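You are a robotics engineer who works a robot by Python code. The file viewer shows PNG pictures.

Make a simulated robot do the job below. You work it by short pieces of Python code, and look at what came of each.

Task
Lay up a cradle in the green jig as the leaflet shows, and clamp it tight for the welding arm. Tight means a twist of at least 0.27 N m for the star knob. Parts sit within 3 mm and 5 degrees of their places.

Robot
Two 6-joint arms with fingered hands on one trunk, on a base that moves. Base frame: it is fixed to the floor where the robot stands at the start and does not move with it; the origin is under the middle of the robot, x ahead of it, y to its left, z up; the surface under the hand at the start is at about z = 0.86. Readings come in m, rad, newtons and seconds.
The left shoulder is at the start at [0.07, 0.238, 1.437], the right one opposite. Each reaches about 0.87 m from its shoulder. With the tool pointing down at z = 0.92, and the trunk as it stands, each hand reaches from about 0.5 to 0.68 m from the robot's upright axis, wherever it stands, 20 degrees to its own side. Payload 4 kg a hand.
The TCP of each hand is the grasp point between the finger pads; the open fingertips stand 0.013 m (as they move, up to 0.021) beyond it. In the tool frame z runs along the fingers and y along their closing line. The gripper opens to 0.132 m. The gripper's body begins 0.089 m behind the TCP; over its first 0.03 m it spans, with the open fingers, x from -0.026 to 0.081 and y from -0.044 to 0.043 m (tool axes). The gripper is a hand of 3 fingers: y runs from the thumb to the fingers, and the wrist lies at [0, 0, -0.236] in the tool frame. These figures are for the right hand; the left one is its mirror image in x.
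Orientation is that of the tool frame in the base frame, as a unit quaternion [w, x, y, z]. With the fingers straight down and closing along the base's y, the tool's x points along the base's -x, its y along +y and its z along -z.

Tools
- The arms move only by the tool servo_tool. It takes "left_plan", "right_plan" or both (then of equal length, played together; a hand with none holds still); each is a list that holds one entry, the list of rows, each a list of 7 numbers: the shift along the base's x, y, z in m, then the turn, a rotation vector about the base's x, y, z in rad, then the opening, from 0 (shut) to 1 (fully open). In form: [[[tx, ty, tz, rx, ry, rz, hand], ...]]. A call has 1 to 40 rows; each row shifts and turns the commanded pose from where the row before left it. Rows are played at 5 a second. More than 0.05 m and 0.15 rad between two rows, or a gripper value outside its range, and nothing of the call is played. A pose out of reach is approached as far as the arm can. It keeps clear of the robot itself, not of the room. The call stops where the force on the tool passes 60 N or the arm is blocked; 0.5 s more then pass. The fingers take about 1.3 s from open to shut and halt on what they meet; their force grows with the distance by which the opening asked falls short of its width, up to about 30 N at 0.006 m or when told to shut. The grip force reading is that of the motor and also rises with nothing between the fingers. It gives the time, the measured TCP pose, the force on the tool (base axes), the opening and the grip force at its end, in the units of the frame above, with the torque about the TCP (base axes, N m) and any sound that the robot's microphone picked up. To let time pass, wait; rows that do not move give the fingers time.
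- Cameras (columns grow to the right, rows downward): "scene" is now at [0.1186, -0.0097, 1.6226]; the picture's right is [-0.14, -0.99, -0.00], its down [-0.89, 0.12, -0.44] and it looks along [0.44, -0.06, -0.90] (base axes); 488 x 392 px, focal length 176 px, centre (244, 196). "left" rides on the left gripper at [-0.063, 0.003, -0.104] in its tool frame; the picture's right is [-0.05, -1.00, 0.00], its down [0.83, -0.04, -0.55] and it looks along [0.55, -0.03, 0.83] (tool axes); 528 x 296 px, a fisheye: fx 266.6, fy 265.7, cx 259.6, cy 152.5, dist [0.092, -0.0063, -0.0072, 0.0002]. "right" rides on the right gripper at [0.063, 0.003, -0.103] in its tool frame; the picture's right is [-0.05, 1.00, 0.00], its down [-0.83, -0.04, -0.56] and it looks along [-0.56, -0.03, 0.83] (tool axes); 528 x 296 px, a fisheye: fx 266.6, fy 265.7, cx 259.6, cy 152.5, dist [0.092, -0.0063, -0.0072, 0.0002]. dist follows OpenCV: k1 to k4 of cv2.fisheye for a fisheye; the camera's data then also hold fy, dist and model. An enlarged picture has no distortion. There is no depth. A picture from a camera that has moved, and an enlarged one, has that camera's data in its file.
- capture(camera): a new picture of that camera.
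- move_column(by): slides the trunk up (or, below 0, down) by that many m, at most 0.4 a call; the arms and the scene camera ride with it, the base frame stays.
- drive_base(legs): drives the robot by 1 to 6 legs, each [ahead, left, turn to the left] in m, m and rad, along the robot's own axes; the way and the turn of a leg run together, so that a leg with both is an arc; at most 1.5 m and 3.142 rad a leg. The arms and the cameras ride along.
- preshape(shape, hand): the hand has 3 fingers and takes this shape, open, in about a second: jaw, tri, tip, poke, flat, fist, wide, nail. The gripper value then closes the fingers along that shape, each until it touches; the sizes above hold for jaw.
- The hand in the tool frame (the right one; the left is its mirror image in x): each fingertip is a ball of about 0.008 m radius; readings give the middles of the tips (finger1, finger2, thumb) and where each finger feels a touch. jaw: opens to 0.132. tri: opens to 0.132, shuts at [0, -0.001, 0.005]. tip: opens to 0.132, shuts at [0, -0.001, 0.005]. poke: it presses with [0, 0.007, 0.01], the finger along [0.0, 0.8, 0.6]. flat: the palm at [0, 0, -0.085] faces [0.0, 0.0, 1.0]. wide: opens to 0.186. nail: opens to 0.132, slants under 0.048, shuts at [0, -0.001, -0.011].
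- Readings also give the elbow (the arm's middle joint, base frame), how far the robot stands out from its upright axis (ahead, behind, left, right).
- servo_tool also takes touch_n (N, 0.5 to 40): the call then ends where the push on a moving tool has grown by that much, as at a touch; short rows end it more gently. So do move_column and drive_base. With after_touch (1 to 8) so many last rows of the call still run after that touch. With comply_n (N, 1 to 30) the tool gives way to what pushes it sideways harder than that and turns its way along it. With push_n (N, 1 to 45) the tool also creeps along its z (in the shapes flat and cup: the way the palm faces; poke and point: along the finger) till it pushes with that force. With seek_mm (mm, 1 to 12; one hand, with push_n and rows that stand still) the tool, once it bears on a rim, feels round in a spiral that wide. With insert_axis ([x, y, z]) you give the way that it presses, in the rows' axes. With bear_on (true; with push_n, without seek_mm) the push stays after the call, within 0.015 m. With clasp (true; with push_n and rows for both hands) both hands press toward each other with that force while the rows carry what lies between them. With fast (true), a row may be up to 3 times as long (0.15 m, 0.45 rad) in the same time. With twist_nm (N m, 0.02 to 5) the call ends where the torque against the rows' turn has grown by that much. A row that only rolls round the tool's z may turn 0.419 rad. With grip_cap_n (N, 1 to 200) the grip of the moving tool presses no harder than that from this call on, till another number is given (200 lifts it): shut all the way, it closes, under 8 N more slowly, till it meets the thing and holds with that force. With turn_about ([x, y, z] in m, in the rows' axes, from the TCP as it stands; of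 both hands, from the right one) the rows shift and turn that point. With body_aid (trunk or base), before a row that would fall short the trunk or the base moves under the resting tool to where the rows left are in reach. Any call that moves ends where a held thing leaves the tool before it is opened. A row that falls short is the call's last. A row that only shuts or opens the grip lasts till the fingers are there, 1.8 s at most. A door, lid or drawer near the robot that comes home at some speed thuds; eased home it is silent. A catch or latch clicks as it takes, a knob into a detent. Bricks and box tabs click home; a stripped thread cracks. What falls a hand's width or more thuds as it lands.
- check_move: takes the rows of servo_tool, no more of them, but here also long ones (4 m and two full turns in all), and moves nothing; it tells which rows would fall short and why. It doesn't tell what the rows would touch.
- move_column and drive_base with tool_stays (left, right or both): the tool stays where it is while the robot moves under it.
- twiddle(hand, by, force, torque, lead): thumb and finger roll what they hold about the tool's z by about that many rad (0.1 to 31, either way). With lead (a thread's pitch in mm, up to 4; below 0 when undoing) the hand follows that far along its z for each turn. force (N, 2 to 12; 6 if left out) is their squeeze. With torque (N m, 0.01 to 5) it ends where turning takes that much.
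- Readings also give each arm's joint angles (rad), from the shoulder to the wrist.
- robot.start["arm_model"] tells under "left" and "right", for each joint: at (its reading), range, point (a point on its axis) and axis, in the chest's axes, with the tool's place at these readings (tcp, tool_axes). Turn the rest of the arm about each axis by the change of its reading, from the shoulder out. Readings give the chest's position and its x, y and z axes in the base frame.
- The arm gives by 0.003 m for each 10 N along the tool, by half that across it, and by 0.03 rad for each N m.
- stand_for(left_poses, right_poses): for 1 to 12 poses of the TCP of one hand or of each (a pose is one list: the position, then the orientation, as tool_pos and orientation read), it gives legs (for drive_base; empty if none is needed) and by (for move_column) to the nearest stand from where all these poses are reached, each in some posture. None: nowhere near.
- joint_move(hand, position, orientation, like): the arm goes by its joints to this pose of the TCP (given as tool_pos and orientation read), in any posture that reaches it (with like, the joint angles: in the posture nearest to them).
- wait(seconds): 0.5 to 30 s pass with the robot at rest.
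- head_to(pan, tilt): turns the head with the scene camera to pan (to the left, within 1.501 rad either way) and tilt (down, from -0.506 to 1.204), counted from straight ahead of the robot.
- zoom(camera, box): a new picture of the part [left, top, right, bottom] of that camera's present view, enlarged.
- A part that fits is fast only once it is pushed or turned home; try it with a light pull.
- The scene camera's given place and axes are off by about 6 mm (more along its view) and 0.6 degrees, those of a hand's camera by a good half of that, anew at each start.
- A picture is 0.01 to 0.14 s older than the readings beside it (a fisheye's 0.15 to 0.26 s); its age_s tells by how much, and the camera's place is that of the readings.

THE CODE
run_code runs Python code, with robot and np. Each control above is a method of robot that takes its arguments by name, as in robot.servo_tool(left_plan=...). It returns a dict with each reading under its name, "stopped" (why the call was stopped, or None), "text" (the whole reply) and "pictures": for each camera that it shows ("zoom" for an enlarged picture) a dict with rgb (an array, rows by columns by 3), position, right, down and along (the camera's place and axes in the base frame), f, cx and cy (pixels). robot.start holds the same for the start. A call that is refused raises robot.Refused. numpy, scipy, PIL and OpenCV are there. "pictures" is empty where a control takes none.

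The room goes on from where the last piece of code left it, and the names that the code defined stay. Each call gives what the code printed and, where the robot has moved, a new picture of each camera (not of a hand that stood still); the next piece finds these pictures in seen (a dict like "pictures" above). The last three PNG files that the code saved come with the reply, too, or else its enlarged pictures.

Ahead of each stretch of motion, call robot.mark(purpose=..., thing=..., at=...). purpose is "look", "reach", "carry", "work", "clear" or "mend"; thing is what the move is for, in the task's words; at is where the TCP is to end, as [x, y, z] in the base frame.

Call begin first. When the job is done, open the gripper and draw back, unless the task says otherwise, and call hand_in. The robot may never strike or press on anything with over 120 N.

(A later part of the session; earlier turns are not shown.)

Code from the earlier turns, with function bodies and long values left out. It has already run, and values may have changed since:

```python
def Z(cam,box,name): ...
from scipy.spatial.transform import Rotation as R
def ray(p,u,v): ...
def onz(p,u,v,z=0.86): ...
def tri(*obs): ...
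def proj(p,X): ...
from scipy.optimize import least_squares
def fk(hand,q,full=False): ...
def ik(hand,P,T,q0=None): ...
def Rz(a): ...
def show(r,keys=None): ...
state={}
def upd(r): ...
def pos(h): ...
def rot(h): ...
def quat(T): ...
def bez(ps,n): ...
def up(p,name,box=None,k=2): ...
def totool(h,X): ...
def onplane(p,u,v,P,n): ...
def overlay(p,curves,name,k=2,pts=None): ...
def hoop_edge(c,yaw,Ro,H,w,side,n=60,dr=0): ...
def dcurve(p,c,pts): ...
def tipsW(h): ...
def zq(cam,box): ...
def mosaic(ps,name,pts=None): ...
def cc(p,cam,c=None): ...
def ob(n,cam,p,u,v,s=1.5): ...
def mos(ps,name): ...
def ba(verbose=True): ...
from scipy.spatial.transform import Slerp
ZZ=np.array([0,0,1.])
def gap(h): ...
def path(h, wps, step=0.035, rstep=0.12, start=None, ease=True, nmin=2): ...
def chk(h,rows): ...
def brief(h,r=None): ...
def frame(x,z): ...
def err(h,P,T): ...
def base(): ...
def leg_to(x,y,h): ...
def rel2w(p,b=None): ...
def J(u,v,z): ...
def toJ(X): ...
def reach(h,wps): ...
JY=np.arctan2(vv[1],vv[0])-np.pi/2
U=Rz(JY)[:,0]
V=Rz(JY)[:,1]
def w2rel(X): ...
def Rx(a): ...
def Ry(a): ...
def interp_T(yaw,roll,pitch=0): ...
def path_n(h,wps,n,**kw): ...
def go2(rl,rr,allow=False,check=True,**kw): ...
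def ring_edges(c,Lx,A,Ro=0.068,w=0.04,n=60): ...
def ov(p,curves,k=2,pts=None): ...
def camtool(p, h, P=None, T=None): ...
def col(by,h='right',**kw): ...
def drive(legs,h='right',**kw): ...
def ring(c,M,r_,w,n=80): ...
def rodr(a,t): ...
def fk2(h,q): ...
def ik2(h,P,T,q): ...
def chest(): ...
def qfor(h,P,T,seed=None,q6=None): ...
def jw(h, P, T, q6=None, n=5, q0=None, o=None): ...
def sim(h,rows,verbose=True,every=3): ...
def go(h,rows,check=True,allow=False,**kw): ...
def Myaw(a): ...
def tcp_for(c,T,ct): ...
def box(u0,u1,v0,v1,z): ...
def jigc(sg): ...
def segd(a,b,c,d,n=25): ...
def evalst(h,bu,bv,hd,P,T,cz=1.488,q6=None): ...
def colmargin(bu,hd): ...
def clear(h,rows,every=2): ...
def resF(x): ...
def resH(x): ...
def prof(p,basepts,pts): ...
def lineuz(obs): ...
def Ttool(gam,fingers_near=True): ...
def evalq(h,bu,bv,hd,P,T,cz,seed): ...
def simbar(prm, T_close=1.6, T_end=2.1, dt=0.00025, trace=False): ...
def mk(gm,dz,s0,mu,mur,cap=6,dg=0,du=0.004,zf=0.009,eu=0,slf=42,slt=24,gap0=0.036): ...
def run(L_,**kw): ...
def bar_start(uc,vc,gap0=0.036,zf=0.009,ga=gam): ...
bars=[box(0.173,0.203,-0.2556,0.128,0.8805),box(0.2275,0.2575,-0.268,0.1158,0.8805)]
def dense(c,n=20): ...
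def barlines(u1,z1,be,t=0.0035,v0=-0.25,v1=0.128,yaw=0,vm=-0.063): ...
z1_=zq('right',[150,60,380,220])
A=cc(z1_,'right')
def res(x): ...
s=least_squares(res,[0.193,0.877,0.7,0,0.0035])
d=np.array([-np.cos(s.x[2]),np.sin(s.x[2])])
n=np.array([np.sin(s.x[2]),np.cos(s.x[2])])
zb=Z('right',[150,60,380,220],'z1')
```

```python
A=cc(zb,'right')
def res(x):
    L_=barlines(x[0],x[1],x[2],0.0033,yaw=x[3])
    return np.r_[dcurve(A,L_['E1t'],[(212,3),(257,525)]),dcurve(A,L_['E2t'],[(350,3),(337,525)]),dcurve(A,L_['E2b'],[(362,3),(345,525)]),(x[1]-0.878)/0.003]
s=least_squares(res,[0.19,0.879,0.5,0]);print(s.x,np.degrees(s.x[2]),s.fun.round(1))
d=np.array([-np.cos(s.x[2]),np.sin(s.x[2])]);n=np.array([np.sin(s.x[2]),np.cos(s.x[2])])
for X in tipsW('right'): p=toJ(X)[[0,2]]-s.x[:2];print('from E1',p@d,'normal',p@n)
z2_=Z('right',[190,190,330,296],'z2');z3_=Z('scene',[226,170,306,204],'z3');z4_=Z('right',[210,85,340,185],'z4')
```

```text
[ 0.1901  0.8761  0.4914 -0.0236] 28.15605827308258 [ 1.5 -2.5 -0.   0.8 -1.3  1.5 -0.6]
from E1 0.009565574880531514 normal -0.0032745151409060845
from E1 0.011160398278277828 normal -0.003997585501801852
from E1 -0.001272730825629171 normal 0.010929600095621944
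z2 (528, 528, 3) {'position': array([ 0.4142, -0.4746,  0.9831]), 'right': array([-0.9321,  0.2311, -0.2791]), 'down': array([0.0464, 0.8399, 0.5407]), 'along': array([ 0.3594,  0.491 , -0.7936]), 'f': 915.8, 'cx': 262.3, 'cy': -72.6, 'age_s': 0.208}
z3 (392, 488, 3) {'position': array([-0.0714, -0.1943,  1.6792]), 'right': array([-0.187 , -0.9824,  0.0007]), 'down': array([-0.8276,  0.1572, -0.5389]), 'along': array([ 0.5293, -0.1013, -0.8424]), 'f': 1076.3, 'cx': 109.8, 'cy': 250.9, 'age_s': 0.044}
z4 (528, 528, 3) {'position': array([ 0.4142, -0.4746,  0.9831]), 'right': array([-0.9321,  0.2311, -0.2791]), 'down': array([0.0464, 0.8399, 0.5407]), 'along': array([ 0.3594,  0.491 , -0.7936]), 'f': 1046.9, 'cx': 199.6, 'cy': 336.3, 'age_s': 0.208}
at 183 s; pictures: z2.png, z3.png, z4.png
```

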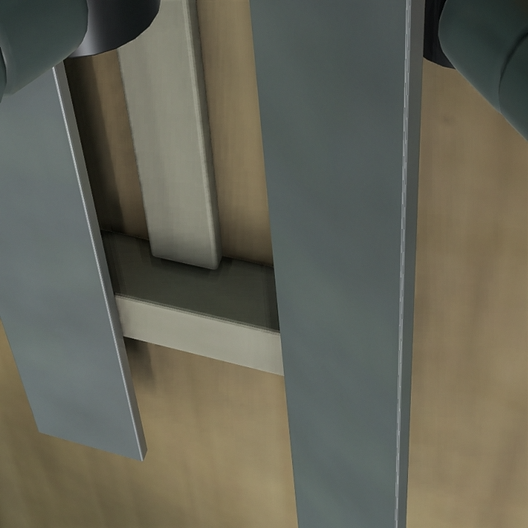

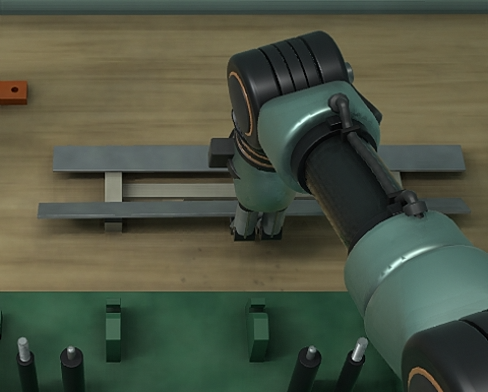

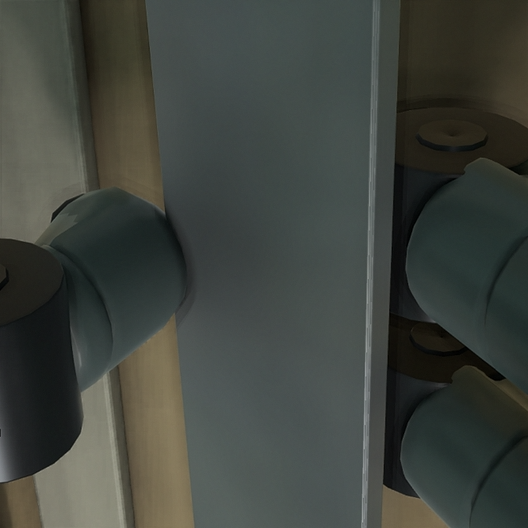

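```python
pA=zq('right',[150,60,380,220])
r=upd(robot.wait(seconds=2.5));brief('right',r);print(state['right_fingertips'])
pB=zq('right',[150,60,380,220]);sL=zq('scene',[230,176,254,196]);sR=zq('scene',[284,176,308,196]);pC=zq('right',[200,200,330,296]);pD=zq('right',[200,0,330,100])
mos([pA,pB],'m1');mos([sL,sR],'m2');mos([pC,pD],'m3')
```

```text
t 185.8 stopped None pos [ 0.4561 -0.4191  0.8845] gap 0.0087 grip 14.9 F [0.0, -1.3, -3.6] M [0.02, -0.02, -0.01] q [0.496, 0.126, 0.0, 0.822, 0.023, -1.049, -2.843]
   left_mean force [-0.03, 0.06, 0.0]
   right_mean force [-0.07, 0.16, -3.22]
   right_touch [[0.0126, 0.0033, 0.0002], [-0.0123, 0.004, -0.0003], [0.0007, -0.0033, 0.0034]]
[[0.0118, 0.0078, 0.0048], [-0.0118, 0.0094, 0.004], [-0.0006, -0.0095, 0.0012]]
at 186 s; pictures: scene, m1.png, m2.png, m3.png
```

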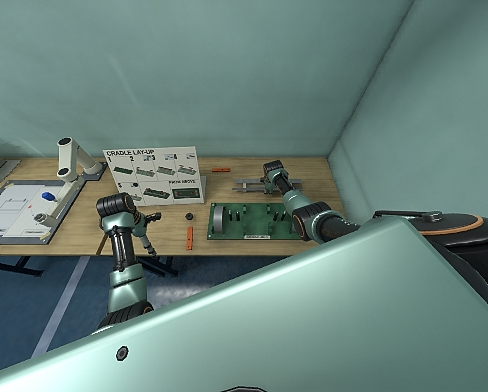

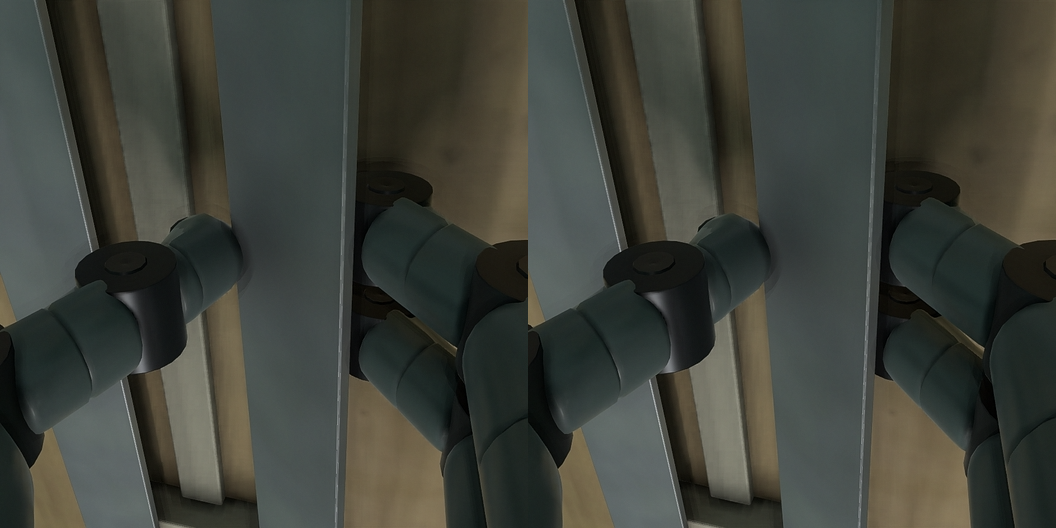

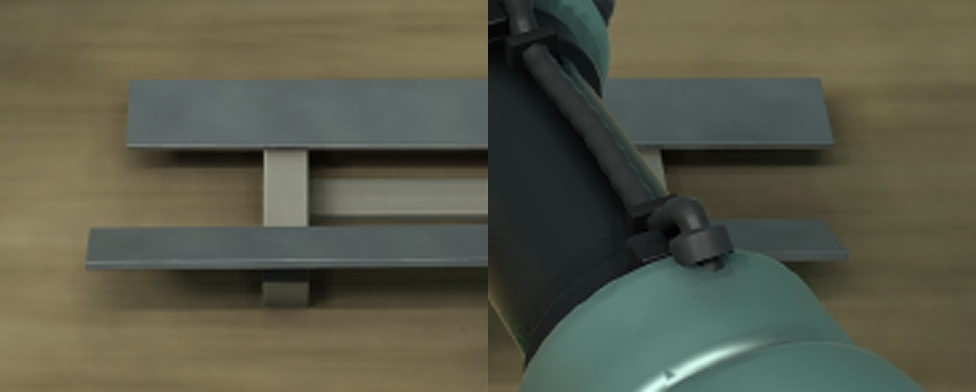

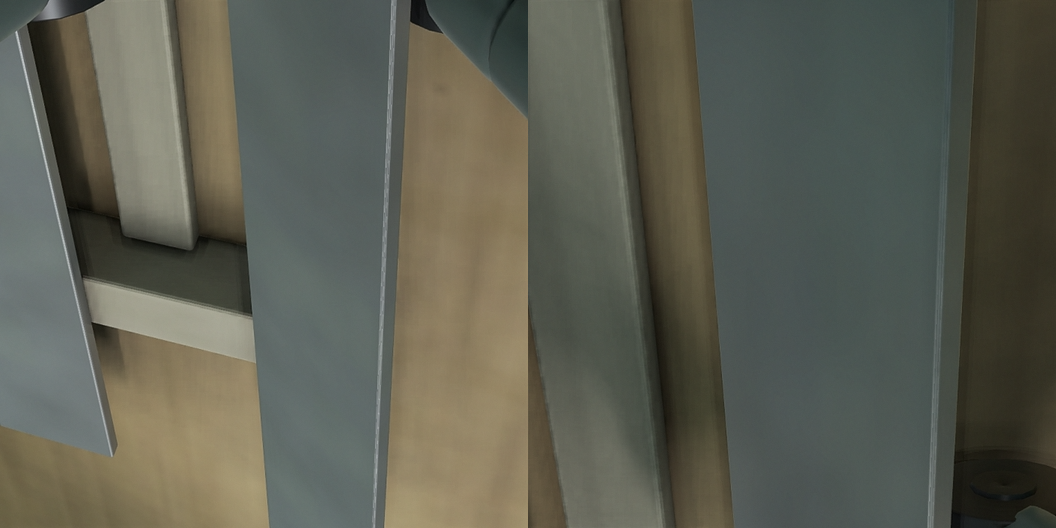

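```python
BL,BW,BT=0.384,0.030,0.0033
def barM(be,yaw=0,pit=0):
    # columns: length (V), width from E1 to E2, normal of the top face
    d=-np.cos(be)*U+np.sin(be)*ZZ;n=np.sin(be)*U+np.cos(be)*ZZ
    return R.from_rotvec(yaw*ZZ+pit*U).as_matrix()@np.array([V,d,n]).T
def barE(c,M,n=40):
    s=np.linspace(-BL/2,BL/2,n)[:,None]
    return {k:c+s*M[:,0]+a*BW/2*M[:,1]+b*BT/2*M[:,2] for k,(a,b) in dict(E1b=(-1,-1),E1t=(-1,1),E2t=(1,1),E2b=(1,-1)).items()}
def shifted(p,cam,d,rv=np.zeros(3)):
    q=cc(p,cam);q['position']=q['position']+d;Rm=R.from_rotvec(rv).as_matrix()
    for k in('right','down','along'):q[k]=Rm@q[k]
    return q
Fb=barE(J(0.2425,-0.0761,0.8805-BT/2),barM(0))
tch=pos('right')+np.array(r['right_touch'])@rot('right').T
def res(x):
    c=J(*x[:3]);M=barM(*x[3:6]);E=barE(c,M)
    SL,SR=[shifted(p,'scene',x[6:9],x[9:12]) for p in(sL,sR)];B_,C_,D_=[shifted(p,'right',x[12:15],x[15:18]) for p in(pB,pC,pD)]
    o=[proj(SL,Fb['E1t'][-1])[0]-[129,81],proj(SL,Fb['E2t'][-1])[0]-[127,144],proj(SR,Fb['E1t'][0])[0]-[331,79],proj(SR,Fb['E2t'][0])[0]-[344,144],
       proj(SL,E['E1t'][-1])[0]-[92,229],proj(SL,E['E2t'][-1])[0]-[86,264],proj(SL,E['E2b'][-1])[0]-[86,270],proj(SR,E['E1t'][0])[0]-[340,219],proj(SR,E['E2t'][0])[0]-[359,254],proj(SR,E['E2b'][0])[0]-[358,260],
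       dcurve(C_,E['E1t'],[(230,3),(270,525)]),dcurve(C_,E['E2t'],[(393,3),(374,525)]),dcurve(C_,E['E2b'],[(411,3),(384,525)]),dcurve(C_,Fb['E2t'],[(15,30)]),proj(C_,Fb['E2t'][-1])[0]-[113,457],
       dcurve(D_,E['E1t'],[(164,3),(206,525)]),dcurve(D_,E['E2t'],[(423,3),(403,525)]),dcurve(D_,E['E2b'],[(450,3),(424,525)]),dcurve(B_,Fb['E2t'],[(34,3),(154,525)])]
    o=np.concatenate(o)/1.5
    l=(tch-c)@M
    return np.r_[o,(l[:2,2]+BT/2)/0.0012,(l[2,1:]-[-BW/2,BT/2])/0.0012,x[6:9]/0.003,x[9:12]/0.003,x[12:15]/0.0015,x[15:18]/0.004]
s=least_squares(res,np.r_[0.177,-0.0635,0.888,0.55,0,0,np.zeros(12)],x_scale=0.01);print(s.x,np.degrees(s.x[3]),s.fun.round(1))
cb=J(*s.x[:3]);Mb=barM(*s.x[3:6]);print('touch in bar',(tch-cb)@Mb)
Bc_t=totool('right',cb);BM_t=rot('right').T@Mb;print(Bc_t,BM_t)
```

```text
[ 0.1769 -0.0652  0.8898  0.5719  0.0043 -0.0109 -0.0008 -0.0013 -0.001   0.0002 -0.0012  0.0009  0.0001  0.0006 -0.0003 -0.0003  0.0015 -0.0039] 32.76706982580546 [ 0.3 -2.1 -0.1  0.1 -0.6 -0.7  0.5  0.2  0.   0.9  0.  -0.5  0.3  1.5 -3.1  0.5  1.4 -1.   1.3  1.1  1.2 -0.5 -0.3 -1.5  0.3  0.4 -0.2  0.4  0.1
  0.2 -0.2  0.4 -0.9  1.4  0.1 -0.3 -0.4 -0.3 -0.4 -0.4 -0.6 -0.3 -0.4 -0.3  0.1 -0.4  0.3  0.1  0.4 -0.2 -0.1  0.4 -1. ]
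touch in bar [[-0.0111 -0.0087 -0.002 ]
 [ 0.0138 -0.008  -0.0021]
 [ 0.0008 -0.0155  0.0009]]
[ 0.0016  0.0076 -0.0077] [[-1.      0.0029 -0.0044]
 [ 0.0052  0.6573 -0.7536]
 [ 0.0007 -0.7536 -0.6574]]
at 186 s; pictures: none, as the robot has not moved
```

```python
BE=np.radians(58.3)
def slot_pose(d,dn=0,side=1,v=0):
    n=side*np.sin(BE)*U+np.cos(BE)*ZZ;s_=-side*np.cos(BE)*U+np.sin(BE)*ZZ
    c=J(0,v,0.8725)+(0.068+BT/2+dn)*n+(d-0.0005)*s_
    M=np.array([np.cross(s_,n),s_,n]).T
    return c,M
c1,M1=slot_pose(0.028,0.003);print(np.linalg.det(Mb),np.linalg.det(M1),M1[:,0],Mb[:,0])
T1=M1@BM_t.T;P1=c1-T1@Bc_t
robot.mark(purpose="carry",thing="first bar to the far slots",at=list(P1))
Tm=Slerp([0,1],R.from_matrix([rot('right'),T1]))([0.15,0.6]).as_matrix()
wp=[(J(0.17,-0.055,0.915),Tm[0],None),(J(0.115,0.0,0.945),Tm[1],None),(P1,T1,None)]
rows=path('right',wp,step=0.018,rstep=0.06);print(sim('right',rows))
r=go('right',rows);err('right',P1,T1)
```

```text
0.9999999999999998 0.9999999999999998 [0.1884 0.9821 0.    ] [ 0.1842  0.9828 -0.0109]
2 J [ 0.1668 -0.0525  0.9182] [ 0.47  0.11  0.98  0.04 -1.26 -2.84] 0.0 elbow [-0.178 -0.135  1.216] wrist [ 0.12  -0.051  1.15 ]
5 J [ 0.1346 -0.014   0.9407] [ 0.48  0.04  1.05  0.01 -1.46 -2.81] 0.0 elbow [-0.182 -0.113  1.217] wrist [ 0.116 -0.013  1.176]
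8 J [0.0962 0.0032 0.9425] [ 0.47  0.01  1.07  0.02 -1.6  -2.79] 0.0 elbow [-0.188 -0.103  1.215] wrist [0.108 0.004 1.178]
11 J [0.0536 0.0015 0.9252] [ 0.42  0.    1.09  0.06 -1.67 -2.79] 0.0 elbow [-0.202 -0.106  1.207] wrist [0.092 0.001 1.158]
(np.float64(0.338157960766537), np.float64(6.563964403299442e-06))
t 188.7 stopped None pos [ 0.3387 -0.3299  0.9262] gap 0.0055 grip 14.0 F [-0.1, 0.2, -3.0] M [-0.03, 0.01, 0.04] q [0.41, 0.002, 0.0, 1.122, 0.065, -1.679, -2.782]
   right_touch [[0.0111, -0.0005, 0.0029], [-0.0116, -0.0002, 0.0031], [-0.0003, -0.0033, 0.0033]]
err [0.0006 0.0001 0.001 ] [ 0.0064 -0.0025 -0.0032]
at 189 s; pictures: scene, right
```

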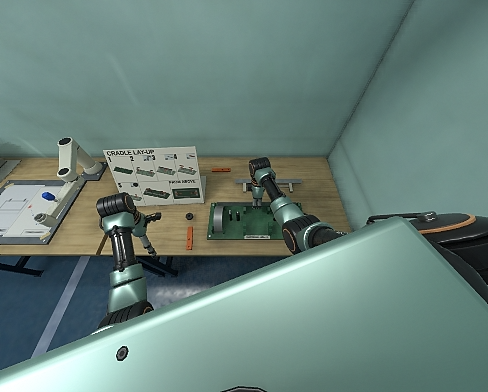

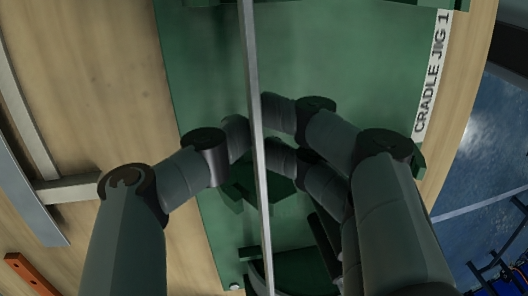

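```python
print(state['right_fingertips'])
pC=zq('right',[200,150,330,296]);pD=zq('right',[190,0,320,150]);sL=zq('scene',[204,190,244,222]);sR=zq('scene',[268,190,308,222]);sM=zq('scene',[240,185,280,217])
mos([pD,pC],'m1');mos([sL,sR],'m2');mos([sM],'m3')
```

```text
[[0.0119, 0.0057, 0.004], [-0.0116, 0.0059, 0.0035], [0.0, -0.0096, 0.003]]
at 189 s; pictures: m1.png, m2.png, m3.png
```

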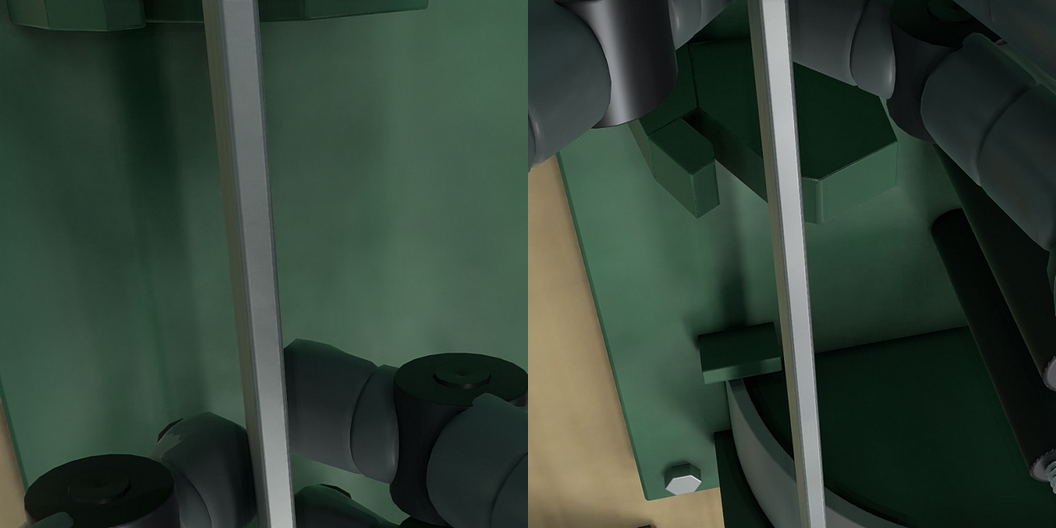

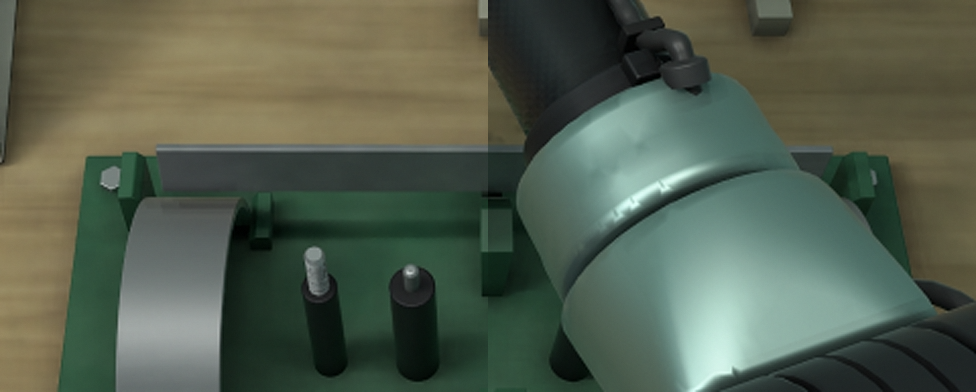

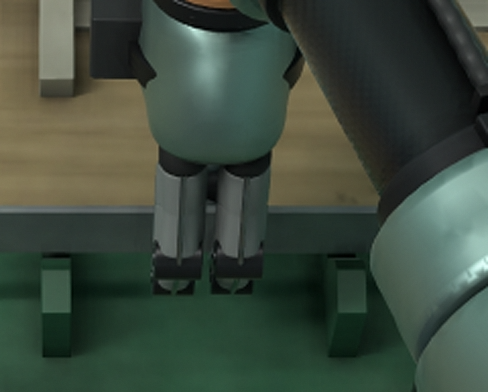

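```python
RP=dict(lip_o=(0.069,0.040),lip_i=(0.0645,0.038),apex=(0.0461,0.0463),slot_in=(0.066,0.0216),innertop=(0.030,0.040),slot_out=(0.0693,0.0239))
def rest(n,su,v): return J(su*RP[n][0],v,0.8725+RP[n][1])
BOLT=lambda su,sv:J(su*0.0858,sv*0.2254,0.8775)
tch=pos('right')+np.array(r['right_touch'])@rot('right').T
def res(x):
    c=J(*x[:3]);M=barM(*x[3:6]);E=barE(c,M)
    SL,SR,SM=[shifted(p,'scene',x[6:9],x[9:12]) for p in(sL,sR,sM)];C_,D_=[shifted(p,'right',x[12:15],x[15:18]) for p in(pC,pD)]
    o=[proj(SL,BOLT(1,1))[0]-[110,178],proj(SL,J(0,0.1275,0.9675))[0]-[314,254],proj(SL,J(0,0.092,0.954))[0]-[411,269],proj(SL,J(x[18],x[19],0.8725))[0]-[87,156],proj(SR,J(x[18],-x[19],0.8725))[0]-[400,156],
       proj(SL,E['E2t'][-1])[0]-[157,145],proj(SL,E['E2b'][-1])[0]-[157,150],proj(SL,E['E1b'][-1])[0]-[164,192],proj(SR,E['E2t'][0])[0]-[343,148],proj(SR,E['E2b'][0])[0]-[343,153],
       dcurve(SM,E['E2t'],[(5,207),(360,207)]),dcurve(SM,E['E1b'],[(5,253),(330,253)]),
       dcurve(D_,E['E1t'],[(204,3),(254,525)]),dcurve(D_,E['E2t'],[(221,3),(265,525)]),dcurve(D_,E['E2b'],[(257,3),(295,525)]),
       dcurve(C_,E['E1t'],[(220,3),(275,525)]),dcurve(C_,E['E2t'],[(232,3),(281,525)]),dcurve(C_,E['E2b'],[(260,3),(296,525)]),
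       proj(C_,BOLT(1,1))[0]-[155,480]]
    for n,uv in dict(lip_o=(165,175),lip_i=(186,161),apex=(292,179),slot_in=(168,110),innertop=(368,141)).items(): o.append((proj(C_,rest(n,1,0.0544))[0]-uv)/2)
    o=np.concatenate(o)/1.5
    l=(tch-c)@M
    return np.r_[o,(l[:2,2]+BT/2)/0.0012,(l[2,2]-BT/2)/0.0012,x[6:9]/0.003,x[9:12]/0.003,x[12:15]/0.0015,x[15:18]/0.004]
s=least_squares(res,np.r_[0.055,0,0.935,1.7,0,0,np.zeros(12),0.098,0.2375],x_scale=0.01);print(s.x,np.degrees(s.x[3]),s.fun.round(1))
cb=J(*s.x[:3]);Mb=barM(*s.x[3:6]);print('touch in bar',(tch-cb)@Mb)
Bc_t=totool('right',cb);BM_t=rot('right').T@Mb;print(Bc_t,BM_t)
```

```text
[ 0.0553  0.0015  0.9348  1.6131  0.0118  0.0282 -0.0004  0.     -0.001   0.001   0.     -0.0017 -0.0021 -0.0026  0.0001  0.0024 -0.0027 -0.0038
  0.0985  0.2388] 92.4219291139975 [ 1.4 -1.1  0.3 -0.5 -0.4  0.6 -0.7  0.7 -0.7 -0.3 -0.1 -0.6 -0.5  0.7 -0.1 -0.1 -0.2 -0.7  0.8  0.6  0.7  0.  -0.3 -0.8  0.6 -1.8  2.3  1.3  0.
  0.1  0.2  1.1  1.1  0.8  0.3  1.2  1.9  1.  -1.2 -0.6 -0.5  0.3 -0.8 -0.3  0.2 -1.  -0.6  0.1  0.7  0.8  0.4 -0.1  0.  -0.3  0.3  0.  -0.6 -1.4
 -1.7  0.1  0.6 -0.7 -0.9]
touch in bar [[-0.0112 -0.0113 -0.0009]
 [ 0.0115 -0.012  -0.0007]
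 [ 0.0002 -0.0123  0.0021]]
[ 0.0002  0.0003 -0.0087] [[-0.9996  0.0207 -0.0212]
 [ 0.0235  0.1198 -0.9925]
 [-0.018  -0.9926 -0.1203]]
at 189 s; pictures: none, as the robot has not moved
```

```python
c1,M1=slot_pose(0.022,0.0025)
T1=R.from_rotvec(np.radians(2)*V).as_matrix()@M1@BM_t.T;P1=c1-T1@Bc_t
print(np.degrees(np.arcsin(T1[:,2]@U)),toJ(P1))
r=go('right',path('right',[(P1,T1,None)],step=0.01,rstep=0.08));err('right',P1,T1)
print(state['right_fingertips'])
pC=zq('right',[200,150,330,296]);pD=zq('right',[190,0,320,150]);sL=zq('scene',[204,190,244,222]);sR=zq('scene',[268,190,308,222]);sM=zq('scene',[240,185,280,217])
mos([pD,pC],'m1');mos([sL,sR],'m2');mos([sM],'m3')
```

```text
22.788338871510536 [0.0537 0.     0.9208]
t 190.8 stopped None pos [ 0.3377 -0.3311  0.9215] gap 0.0033 grip 14.2 F [0.8, 0.5, -2.6] M [-0.01, -0.03, 0.0] q [0.009, -0.136, 0.0, 1.567, -0.297, -1.21, -2.738]
   right_touch [[0.0109, 0.0007, 0.0024], [-0.0122, 0.0014, 0.0028], [-0.0007, -0.0029, 0.003]]
err [-0.0002  0.0004  0.0007] [-0.0024  0.0008  0.0023]
[[0.0117, 0.0069, 0.0042], [-0.0116, 0.0067, 0.0042], [0.0002, -0.0087, 0.0024]]
at 191 s; pictures: scene, right, m1.png, m2.png, m3.png
```

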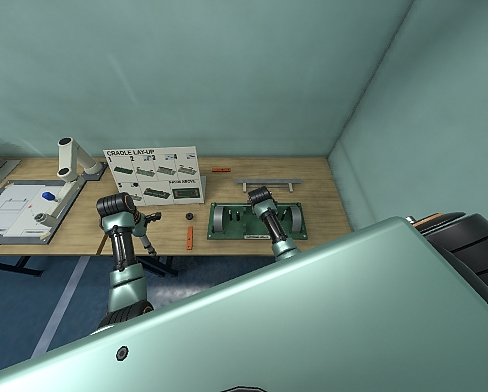

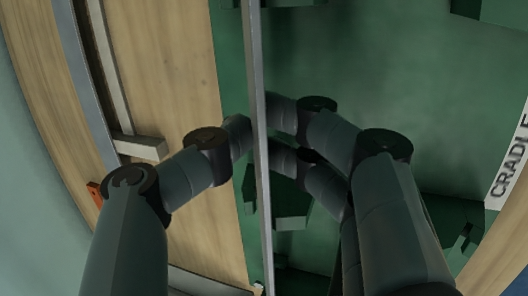

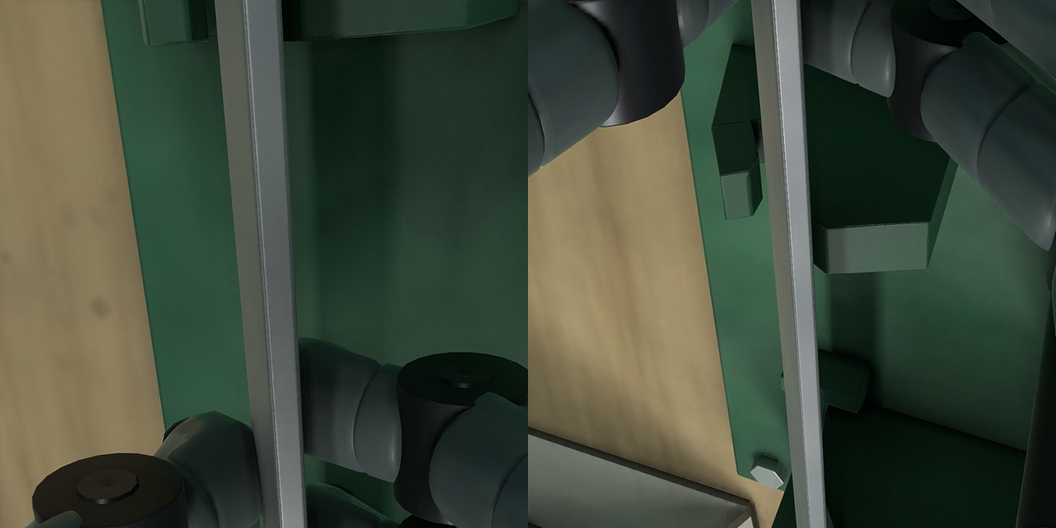

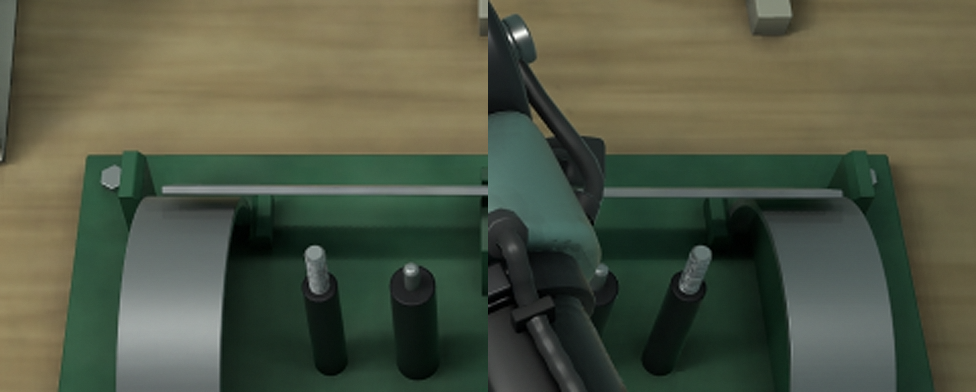

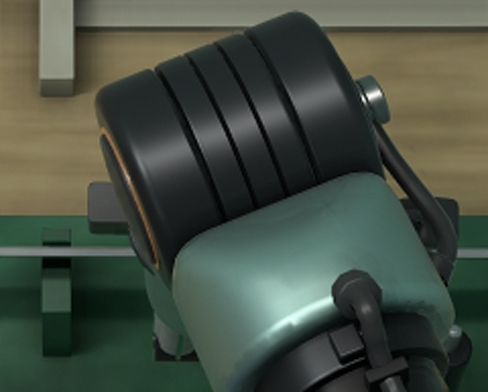

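```python
tch=pos('right')+np.array(r['right_touch'])@rot('right').T
def res(x):
    c=J(*x[:3]);M=barM(*x[3:6]);E=barE(c,M)
    SL,SR,SM=[shifted(p,'scene',x[6:9],x[9:12]) for p in(sL,sR,sM)];C_,D_=[shifted(p,'right',x[12:15],x[15:18]) for p in(pC,pD)]
    o=[proj(SL,BOLT(1,1))[0]-[110.5,177],proj(SL,J(0,0.1275,0.9675))[0]-[314.5,253],proj(SL,J(0,0.092,0.954))[0]-[411,268],proj(SR,J(0,-0.1275,0.9675))[0]-[213,253],proj(SL,J(x[18],x[19],0.8725))[0]-[87,155],proj(SR,J(x[18],-x[19],0.8725))[0]-[400,155],
       proj(SL,E['E2t'][-1])[0]-[163,187],proj(SL,E['E2b'][-1])[0]-[163,193],proj(SR,E['E2t'][0])[0]-[354,191],proj(SR,E['E2b'][0])[0]-[354,196.5],
       dcurve(D_,E['E1t'],[(215,3),(262,525)]),dcurve(D_,E['E2t'],[(242,3),(278,525)]),dcurve(D_,E['E2b'],[(281,3),(308,525)]),
       dcurve(C_,E['E1t'],[(224,3),(272,525)]),dcurve(C_,E['E2t'],[(244,3),(283,525)]),dcurve(C_,E['E2b'],[(273,3),(298,525)]),
       proj(C_,BOLT(1,1))[0]-[238,474]]
    for n,uv in dict(lip_o=(193,174),lip_i=(219,171),apex=(299,228),innertop=(399,223)).items(): o.append((proj(C_,rest(n,1,0.0544))[0]-uv)/2)
    o=np.concatenate(o)/1.5
    l=(tch-c)@M
    return np.r_[o,(l[:2,2]+BT/2)/0.0012,(l[2,2]-BT/2)/0.0012,(l[:,1].mean()+0.012)/0.0015,x[6:9]/0.003,x[9:12]/0.003,x[12:15]/0.0015,x[15:18]/0.004]
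s=least_squares(res,np.r_[0.05,0,0.928,1.0,0,0,np.zeros(12),0.098,0.2375],x_scale=0.01);print(s.x,np.degrees(s.x[3]),s.fun.round(1))
cb=J(*s.x[:3]);Mb=barM(*s.x[3:6]);c0,M0=slot_pose(0)
E=barE(cb,Mb)
for i,vv in[(0,'right end'),(14,'right rest'),(26,'left rest'),(39,'left end')]: print(vv,((E['E1b'][i]-c0)@M0+[0,0,BT/2]).round(4))
```

```text
[ 0.048  -0.0008  0.9288  0.9992 -0.      0.     -0.0002 -0.0003 -0.0016 -0.0001  0.0004  0.0005 -0.0021 -0.0006  0.0011 -0.0019  0.     -0.
  0.0986  0.2389] 57.25033367546682 [ 1.2 -2.  -0.1 -1.4 -0.5 -0.1  0.6 -0.8 -0.6 -0.3 -0.6  0.4 -0.1  1.2 -0.1  2.8  0.1 -0.8  0.1  1.1  0.9  0.9  6.6  6.7  6.6  5.4  0.1  0.8  5.5
  3.7  5.5  5.7  3.5  0.9  0.5 -0.7  0.6 -0.3 -0.1 -0.6  0.4  0.2  0.8  0.5  1.1  0.1 -0.1 -0.1 -0.5 -0.   0.1  0.2 -1.4 -0.4  0.7 -0.5  0.  -0. ]
right end [-0.1928  0.0082  0.001 ]
right rest [-0.0549  0.0082  0.001 ]
left rest [0.0632 0.0082 0.001 ]
left end [0.1912 0.0082 0.001 ]
at 191 s; pictures: none, as the robot has not moved
```

```python
def lsq(f,x0,h=2e-4,it=15):
    x=np.array(x0,float)
    for _ in range(it):
        r0=f(x);Jm=np.array([(f(x+h*e)-f(x-h*e))/(2*h) for e in np.eye(len(x))]).T
        dx=np.linalg.lstsq(Jm,-r0,rcond=None)[0];x+=dx
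        if np.abs(dx).max()<1e-6:break
    return x,f(x)
x,fr=lsq(res,s.x);print(x,np.degrees(x[3]),fr.round(1))
cb=J(*x[:3]);Mb=barM(*x[3:6]);E=barE(cb,Mb)
for i,vv in[(0,'right end'),(14,'right rest'),(26,'left rest'),(39,'left end')]: print(vv,((E['E1b'][i]-c0)@M0+[0,0,BT/2]).round(4))
```

```text
[ 0.0482 -0.0008  0.9291  1.0466  0.0003  0.0022 -0.0004 -0.0003 -0.0015 -0.0002 -0.0003  0.0006 -0.0013 -0.0008  0.0003  0.0019  0.0034  0.0031
  0.0993  0.239 ] 59.968550692987655 [ 1.2 -1.1 -0.1 -0.5 -0.5  0.8  0.5  0.1 -0.6 -0.4 -0.6  0.4  0.  -0.1 -0.   1.5 -0.  -1.4  0.   0.5 -0.4  0.5 -1.7 -0.2 -1.1 -0.8 -0.3  1.4 -1.3
 -1.4 -0.9 -0.8  2.   0.1 -0.1 -0.5  0.1 -0.1 -0.4 -0.3  0.2  0.5  1.   0.7  1.3  0.  -0.1 -0.1 -0.5 -0.1 -0.1  0.2 -0.9 -0.5  0.2  0.5  0.9  0.8]
right end [-0.1928  0.008   0.0005]
right rest [-0.055   0.0083  0.0007]
left rest [0.0632 0.0085 0.0008]
left end [0.1912 0.0088 0.0009]
at 191 s; pictures: none, as the robot has not moved
```

```python
sd=-M0[:,1];Pi=pos('right')
rows=[list(0.003*sd+0.0008*V)+[0,0,0,0]]+[list(0.003*sd)+[0,0,0,0]]*3+[list(0.002*sd)+[0,0,0,0]]*7
r=go('right',rows,allow=True,touch_n=3.5);print('went',(pos('right')-Pi)@M0)
pC=zq('right',[200,150,330,296]);pD=zq('right',[190,0,320,150]);sL=zq('scene',[204,190,244,222]);sR=zq('scene',[268,190,308,222])
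mos([pD,pC],'m1');mos([sL,sR],'m2')
```

```text
t 193.8 stopped stopped in row 11 (right hand): the force on the tool changed by as much as was asked; the commanded pose now lies on the row's line, as far along as the tool got pos [ 0.3494 -0.3312  0.9024] gap 0.0032 grip 14.1 F [0.1, -0.5, -2.0] M [-0.02, 0.02, 0.0] q [0.056, -0.115, 0.0, 1.452, -0.288, -1.145, -2.712]
   right_touch [[0.0105, 0.0016, 0.0034], [-0.0126, 0.0004, 0.003], [0.0004, -0.0016, 0.0042]]
   stopped in row 11 (right hand) the force on the tool changed by as much as was asked; the commanded pose now lies on the row's line, as far along as the tool got
went [ 0.0021 -0.0223 -0.0002]
at 194 s; pictures: scene, right, m1.png, m2.png
```

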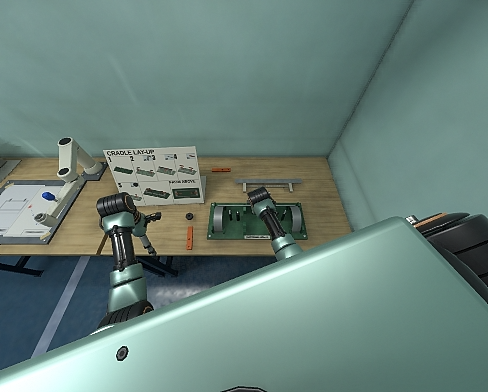

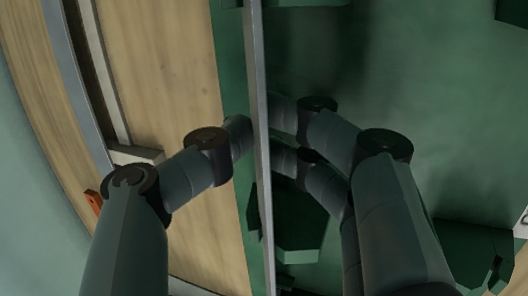

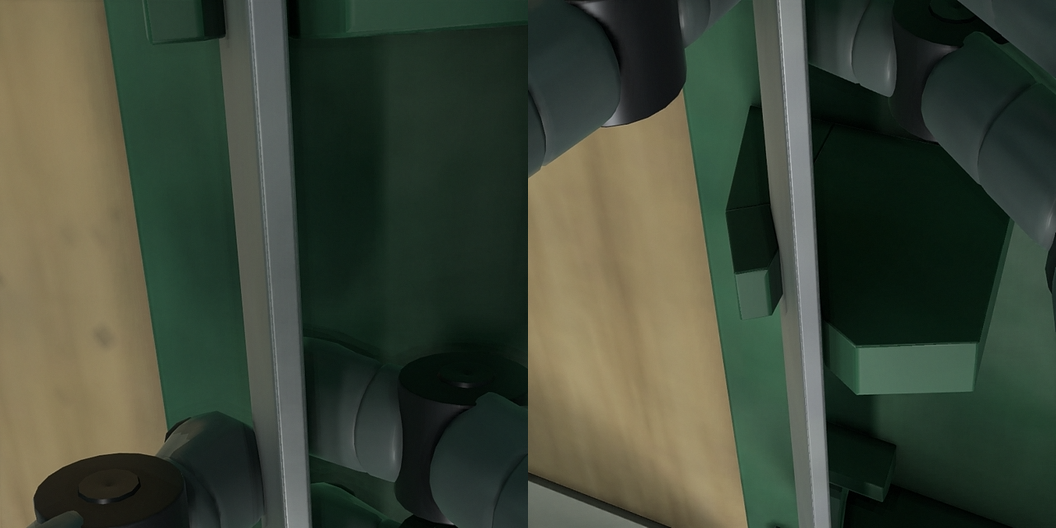

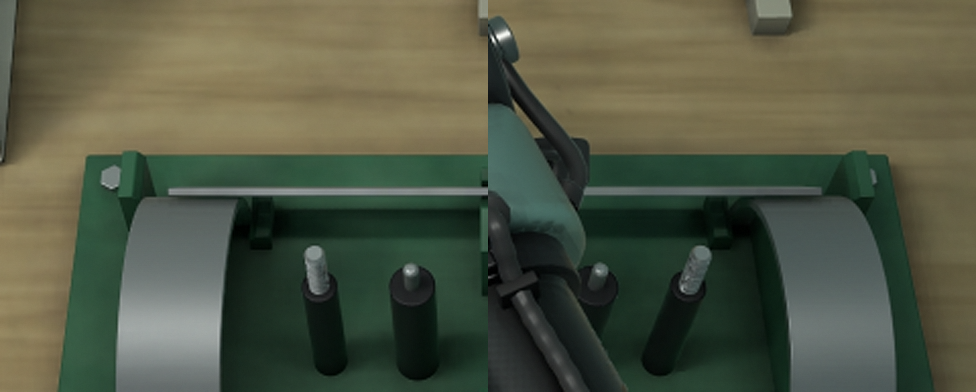

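```python
def sceneref(pL,pR,ref):
    def f(x):
        o=[proj(shifted(pL if w=='L' else pR,'scene',x[:3],x[3:]),X)[0]-uv for w,X,uv in ref]
        return np.r_[np.concatenate(o)/1.0,x[:3]/0.003,x[3:]/0.003]
    x,fr=lsq(f,np.zeros(6));print('ref residual',fr[:-6].round(1));return shifted(pL,'scene',x[:3],x[3:]),shifted(pR,'scene',x[:3],x[3:])
SL,SR=sceneref(sL,sR,[('L',J(0,0.1275,0.9675),[314.5,253]),('R',J(0,-0.1275,0.9675),[213,253]),('L',J(0.099,0.239,0.8725),[87,155]),('R',J(0.099,-0.239,0.8725),[400,155])])
zE=barE(c0,M0)['E2t'][0][2]
a_,b_=toJ(onz(SL,168.5,188.5,zE)),toJ(onz(SR,333,188,zE));print(a_,b_,'centre',(a_[1]+b_[1])/2,'want',toJ(barE(c0,M0)['E2t'][0]))
print('hoop edges',toJ(onz(SL,117,350,0.9405)),toJ(onz(SL,221,350,0.9405)),toJ(onz(SR,301,350,0.9405)),toJ(onz(SR,405,350,0.9405)))
```

```text
ref residual [ 0.1 -0.3  0.6 -0.1 -0.2  0.2 -0.6  0.3]
[0.0536 0.1928 0.9223] [ 0.0539 -0.1913  0.9223] centre 0.0007782404954833344 want [ 0.053  -0.192   0.9223]
hoop edges [-0.0274  0.2032  0.9405] [-0.0274  0.1637  0.9405] [-0.0271 -0.1624  0.9405] [-0.0271 -0.2017  0.9405]
at 194 s; pictures: none, as the robot has not moved
```

```python
robot.mark(purpose="clear",thing="first bar",at=list(pos('right')+0.05*M0[:,1]))
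r=go('right',[[0,0,0,0,0,0,0.12]],check=False,grip_cap_n=200)
P=pos('right');g8=np.radians(8);T8=Ttool(g8)
Pd=bar_start(0.2425,-0.0761,zf=0.0147,ga=g8)
robot.mark(purpose="reach",thing="second bar on the rack",at=list(Pd))
wp=[(P+0.045*M0[:,1],None,0.14),(J(0.09,-0.02,0.962),Ttool(np.radians(18)),0.2),(J(0.2,-0.066,0.945),Ttool(np.radians(11)),0.275),(Pd-0.03*T8[:,2],T8,0.275)]
rows=path('right',wp,step=0.03);print(sim('right',rows),chk('right',rows))
for P_,T_ in[(Pd,T8),(bar_start(0.21,-0.076,ga=np.radians(18)),Ttool(np.radians(18)))]: print(qfor('right',P_,T_,q6=-2.8))
```

```text
t 195.2 stopped None pos [ 0.3495 -0.3313  0.9019] gap 0.0159 grip 0.1 F [0.5, 0.3, -0.4] M [0.02, 0.03, -0.02] q [0.054, -0.113, 0.0, 1.454, -0.286, -1.145, -2.712]
   left_mean force [0.29, -0.12, 0.15]
   right_mean force [-0.15, 0.28, -0.32]
2 J [ 0.0538 -0.0034  0.9524] [ 0.03 -0.11  1.65 -0.25 -1.34 -2.78] 0.0 elbow [-0.327 -0.11   1.169] wrist [-0.03  -0.001  1.173]
5 J [ 0.1336 -0.0395  0.959 ] [ 0.3   0.08  1.36 -0.01 -1.41 -2.8 ] 0.0 elbow [-0.229 -0.141  1.189] wrist [ 0.072 -0.04   1.187]
8 J [ 0.2071 -0.0682  0.9419] [ 0.63  0.16  0.78  0.09 -1.25 -2.9 ] 0.0 elbow [-0.136 -0.135  1.249] wrist [ 0.164 -0.068  1.174]
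10 J [ 0.2376 -0.0761  0.914 ] [ 0.96  0.17  0.12  0.09 -0.95 -2.98] 0.0238 elbow [-0.075 -0.115  1.329] wrist [ 0.188 -0.076  1.157]
right hand would fall short: row 11 (row 11: the arm is stretched; short by 0.015 m and 0.017 rad; the last pose is in reach with the trunk moved by -0.15 m; with body_aid the robot looks for a place from which the rows are in reach)
right fingertips at the last pose, as now bent (base frame): [[0.487, -0.451, 0.906], [0.492, -0.427, 0.906], [0.521, -0.445, 0.911]]
(np.float64(0.3317114494056106), np.float64(0.07139464904853088)) False
(array([ 0.8158,  0.1641,  0.    ,  0.3349,  0.1011, -1.0258, -2.9704]), np.float64(0.041104533530658814))
(array([ 0.5944,  0.152 ,  0.    ,  0.6266,  0.0492, -0.9266, -2.8812]), np.float64(1.955518749175367e-06))
at 195 s; pictures: scene, right
```

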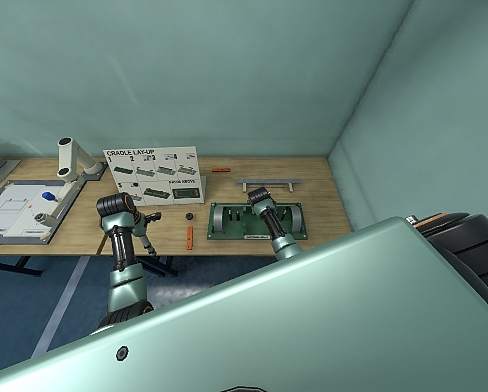

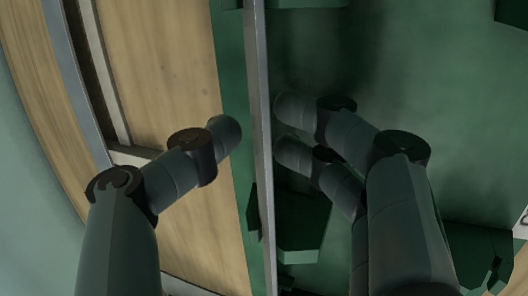

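```python
r=go('right',path('right',[(P+0.045*M0[:,1],None,0.14),(J(0.075,-0.02,0.965),Ttool(np.radians(16)),0.275)],step=0.03))
st=J(-0.43,0.035,0);r=drive([leg_to(st[0],st[1],JY+np.radians(23))]);print(toJ(np.r_[base()[:2],0]),np.degrees(base()[2]-JY),toJ(pos('right')),toJ(pos('left')))
wp=[(Pd-0.028*T8[:,2],T8,0.275)]
rows=path('right',wp,step=0.03);print(sim('right',rows),qfor('right',Pd,T8,q6=-2.8))
r=go('right',rows);err('right',Pd-0.028*T8[:,2],T8)
ph=robot.capture(camera='right')['pictures']['right'];A=cc(ph,'right')
overlay(A,[dense(bars[1])],'o1',pts=tipsW('right'))
z=Z('scene',[200,160,310,235],'z1')
```

```text
t 196.6 stopped None pos [ 0.3538 -0.3555  0.9625] gap 0.0355 grip 0.0 F [-0.5, 0.3, -0.6] M [0.0, 0.02, 0.01] q [0.115, -0.023, 0.0, 1.614, -0.119, -1.461, -2.787]
t 198.2 stopped None pos [ 0.4354 -0.3496  0.9601] gap 0.0356 grip 0.1 F [0.7, -0.5, 0.5] M [0.0, 0.02, -0.01] q [0.12, -0.023, 0.0, 1.609, -0.12, -1.463, -2.787]
base [-0.1275 -0.2141  0.211 ]
[-0.4255  0.0276  0.    ] 22.95070970112755 [0.1529 0.0006 0.9601] [-0.0778  0.4415  1.0004]
2 J [ 0.1954 -0.0377  0.9361] [ 0.26  0.11  1.34  0.04 -1.4  -2.78] 0.0 elbow [-0.149 -0.152  1.188] wrist [ 0.146 -0.039  1.167]
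5 J [ 0.2379 -0.0761  0.9121] [ 0.44  0.2   0.99  0.14 -1.31 -2.85] 0.0 elbow [-0.093 -0.159  1.216] wrist [ 0.205 -0.076  1.146]
(np.float64(0.3162618842116779), np.float64(2.654397562779967e-06)) (array([ 0.4923,  0.1915,  0.    ,  0.8153,  0.1348, -1.1872, -2.8639]), np.float64(2.6834761551150133e-06))
t 199.8 stopped None pos [ 0.5004 -0.4409  0.9138] gap 0.0356 grip 0.0 F [-0.8, -0.5, 0.6] M [0.01, -0.03, -0.05] q [0.419, 0.211, 0.0, 1.037, 0.152, -1.326, -2.838]
err [-0.0041  0.0001  0.0017] [ 0.0014 -0.0056 -0.0006]
z1 (392, 488, 3) {'position': array([-0.004 , -0.2105,  1.6793]), 'right': array([-0.1361, -0.9907,  0.0005]), 'down': array([-0.8343,  0.1143, -0.5394]), 'along': array([ 0.5343, -0.0738, -0.8421]), 'f': 782.8, 'cx': 195.2, 'cy': 189.3, 'age_s': 0.048}
at 200 s; pictures: scene, right, left, o1.png, z1.png
```

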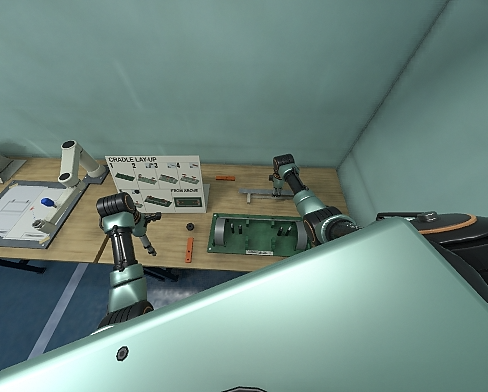

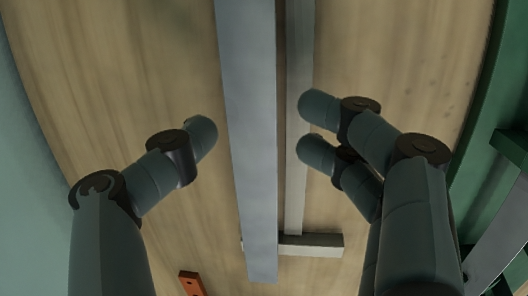

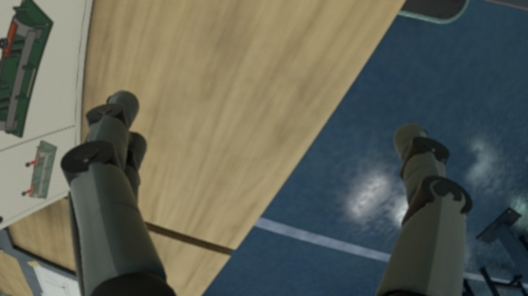

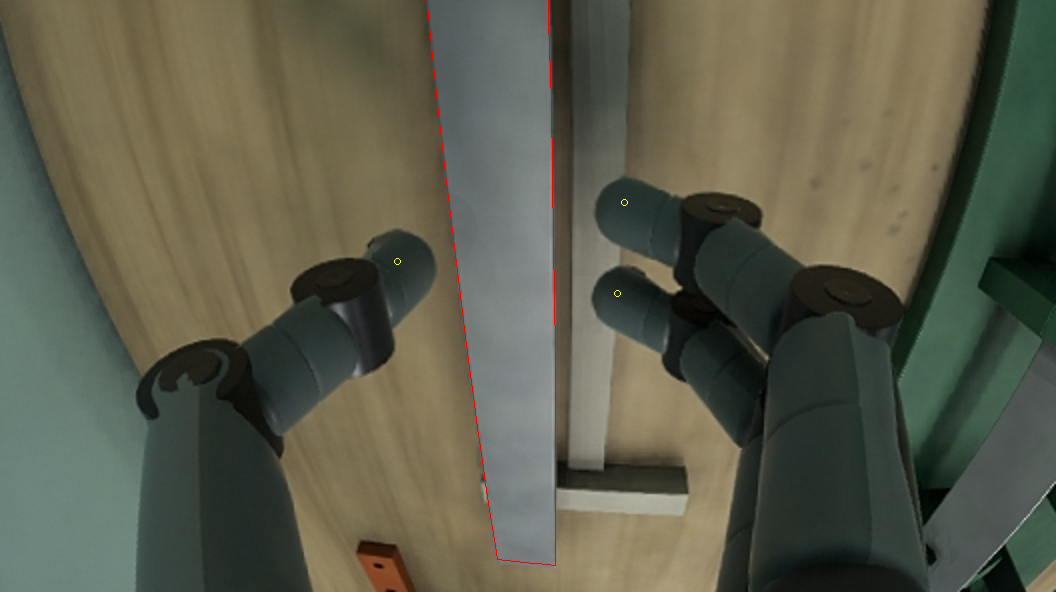

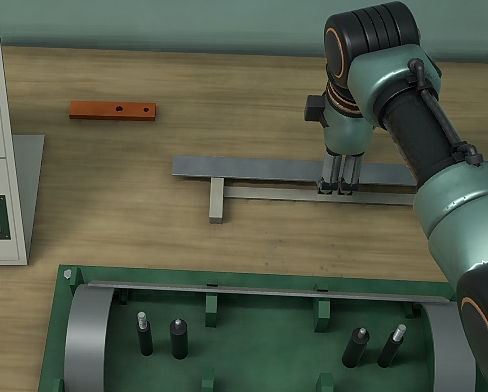

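```python
r=go('right',path('right',[(Pd+[0,0,0.0003]+0.0005*U,T8,0.275)],step=0.015));err('right',Pd,T8)
tp=[toJ(x) for x in tipsW('right')];print(tp)
assert tp[2][2]<0.8865 and min(tp[0][2],tp[1][2])>0.8735
robot.mark(purpose="work",thing="second bar: draw it past the rack's rail",at=list(Pd-0.035*U))
r=go('right',[list(-d*U)+[0,0,0,0.275] for d in(0.003,0.005,0.007,0.008,0.007,0.005)],check=False)
ph=robot.capture(camera='right')['pictures']['right'];A=cc(ph,'right')
overlay(A,[dense(bars[1])-0.032*U],'o1',pts=tipsW('right'));print([toJ(x) for x in tipsW('right')])
z=Z('scene',[230,175,310,210],'z1')
```

```text
t 201.0 stopped None pos [ 0.5087 -0.4422  0.8853] gap 0.0356 grip 0.0 F [-0.2, -0.6, 0.1] M [-0.07, 0.01, 0.01] q [0.497, 0.197, 0.0, 0.826, 0.141, -1.204, -2.871]
err [ 0.0004 -0.0005  0.001 ] [0.0009 0.0073 0.0036]
[array([ 0.2174, -0.0881,  0.8752]), array([ 0.2176, -0.0645,  0.877 ]), array([ 0.2699, -0.0765,  0.885 ])]
t 202.4 stopped None pos [ 0.4751 -0.4358  0.8864] gap 0.0361 grip 0.1 F [1.6, -0.3, 1.9] M [-0.04, -0.05, 0.01] q [0.353, 0.194, 0.0, 1.049, 0.141, -1.279, -2.833]
   right_touch [None, None, [-0.0011, -0.023, 0.0103]]
[array([ 0.1832, -0.0882,  0.8762]), array([ 0.1835, -0.0646,  0.8779]), array([ 0.2357, -0.0765,  0.8863])]
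z1 (392, 488, 3) {'position': array([-0.0044, -0.2104,  1.6794]), 'right': array([-0.1361, -0.9907,  0.0006]), 'down': array([-0.8341,  0.1142, -0.5396]), 'along': array([ 0.5346, -0.0739, -0.8419]), 'f': 1076.3, 'cx': 85.4, 'cy': 217.3, 'age_s': 0.035}
at 202 s; pictures: scene, right, o1.png, z1.png
```

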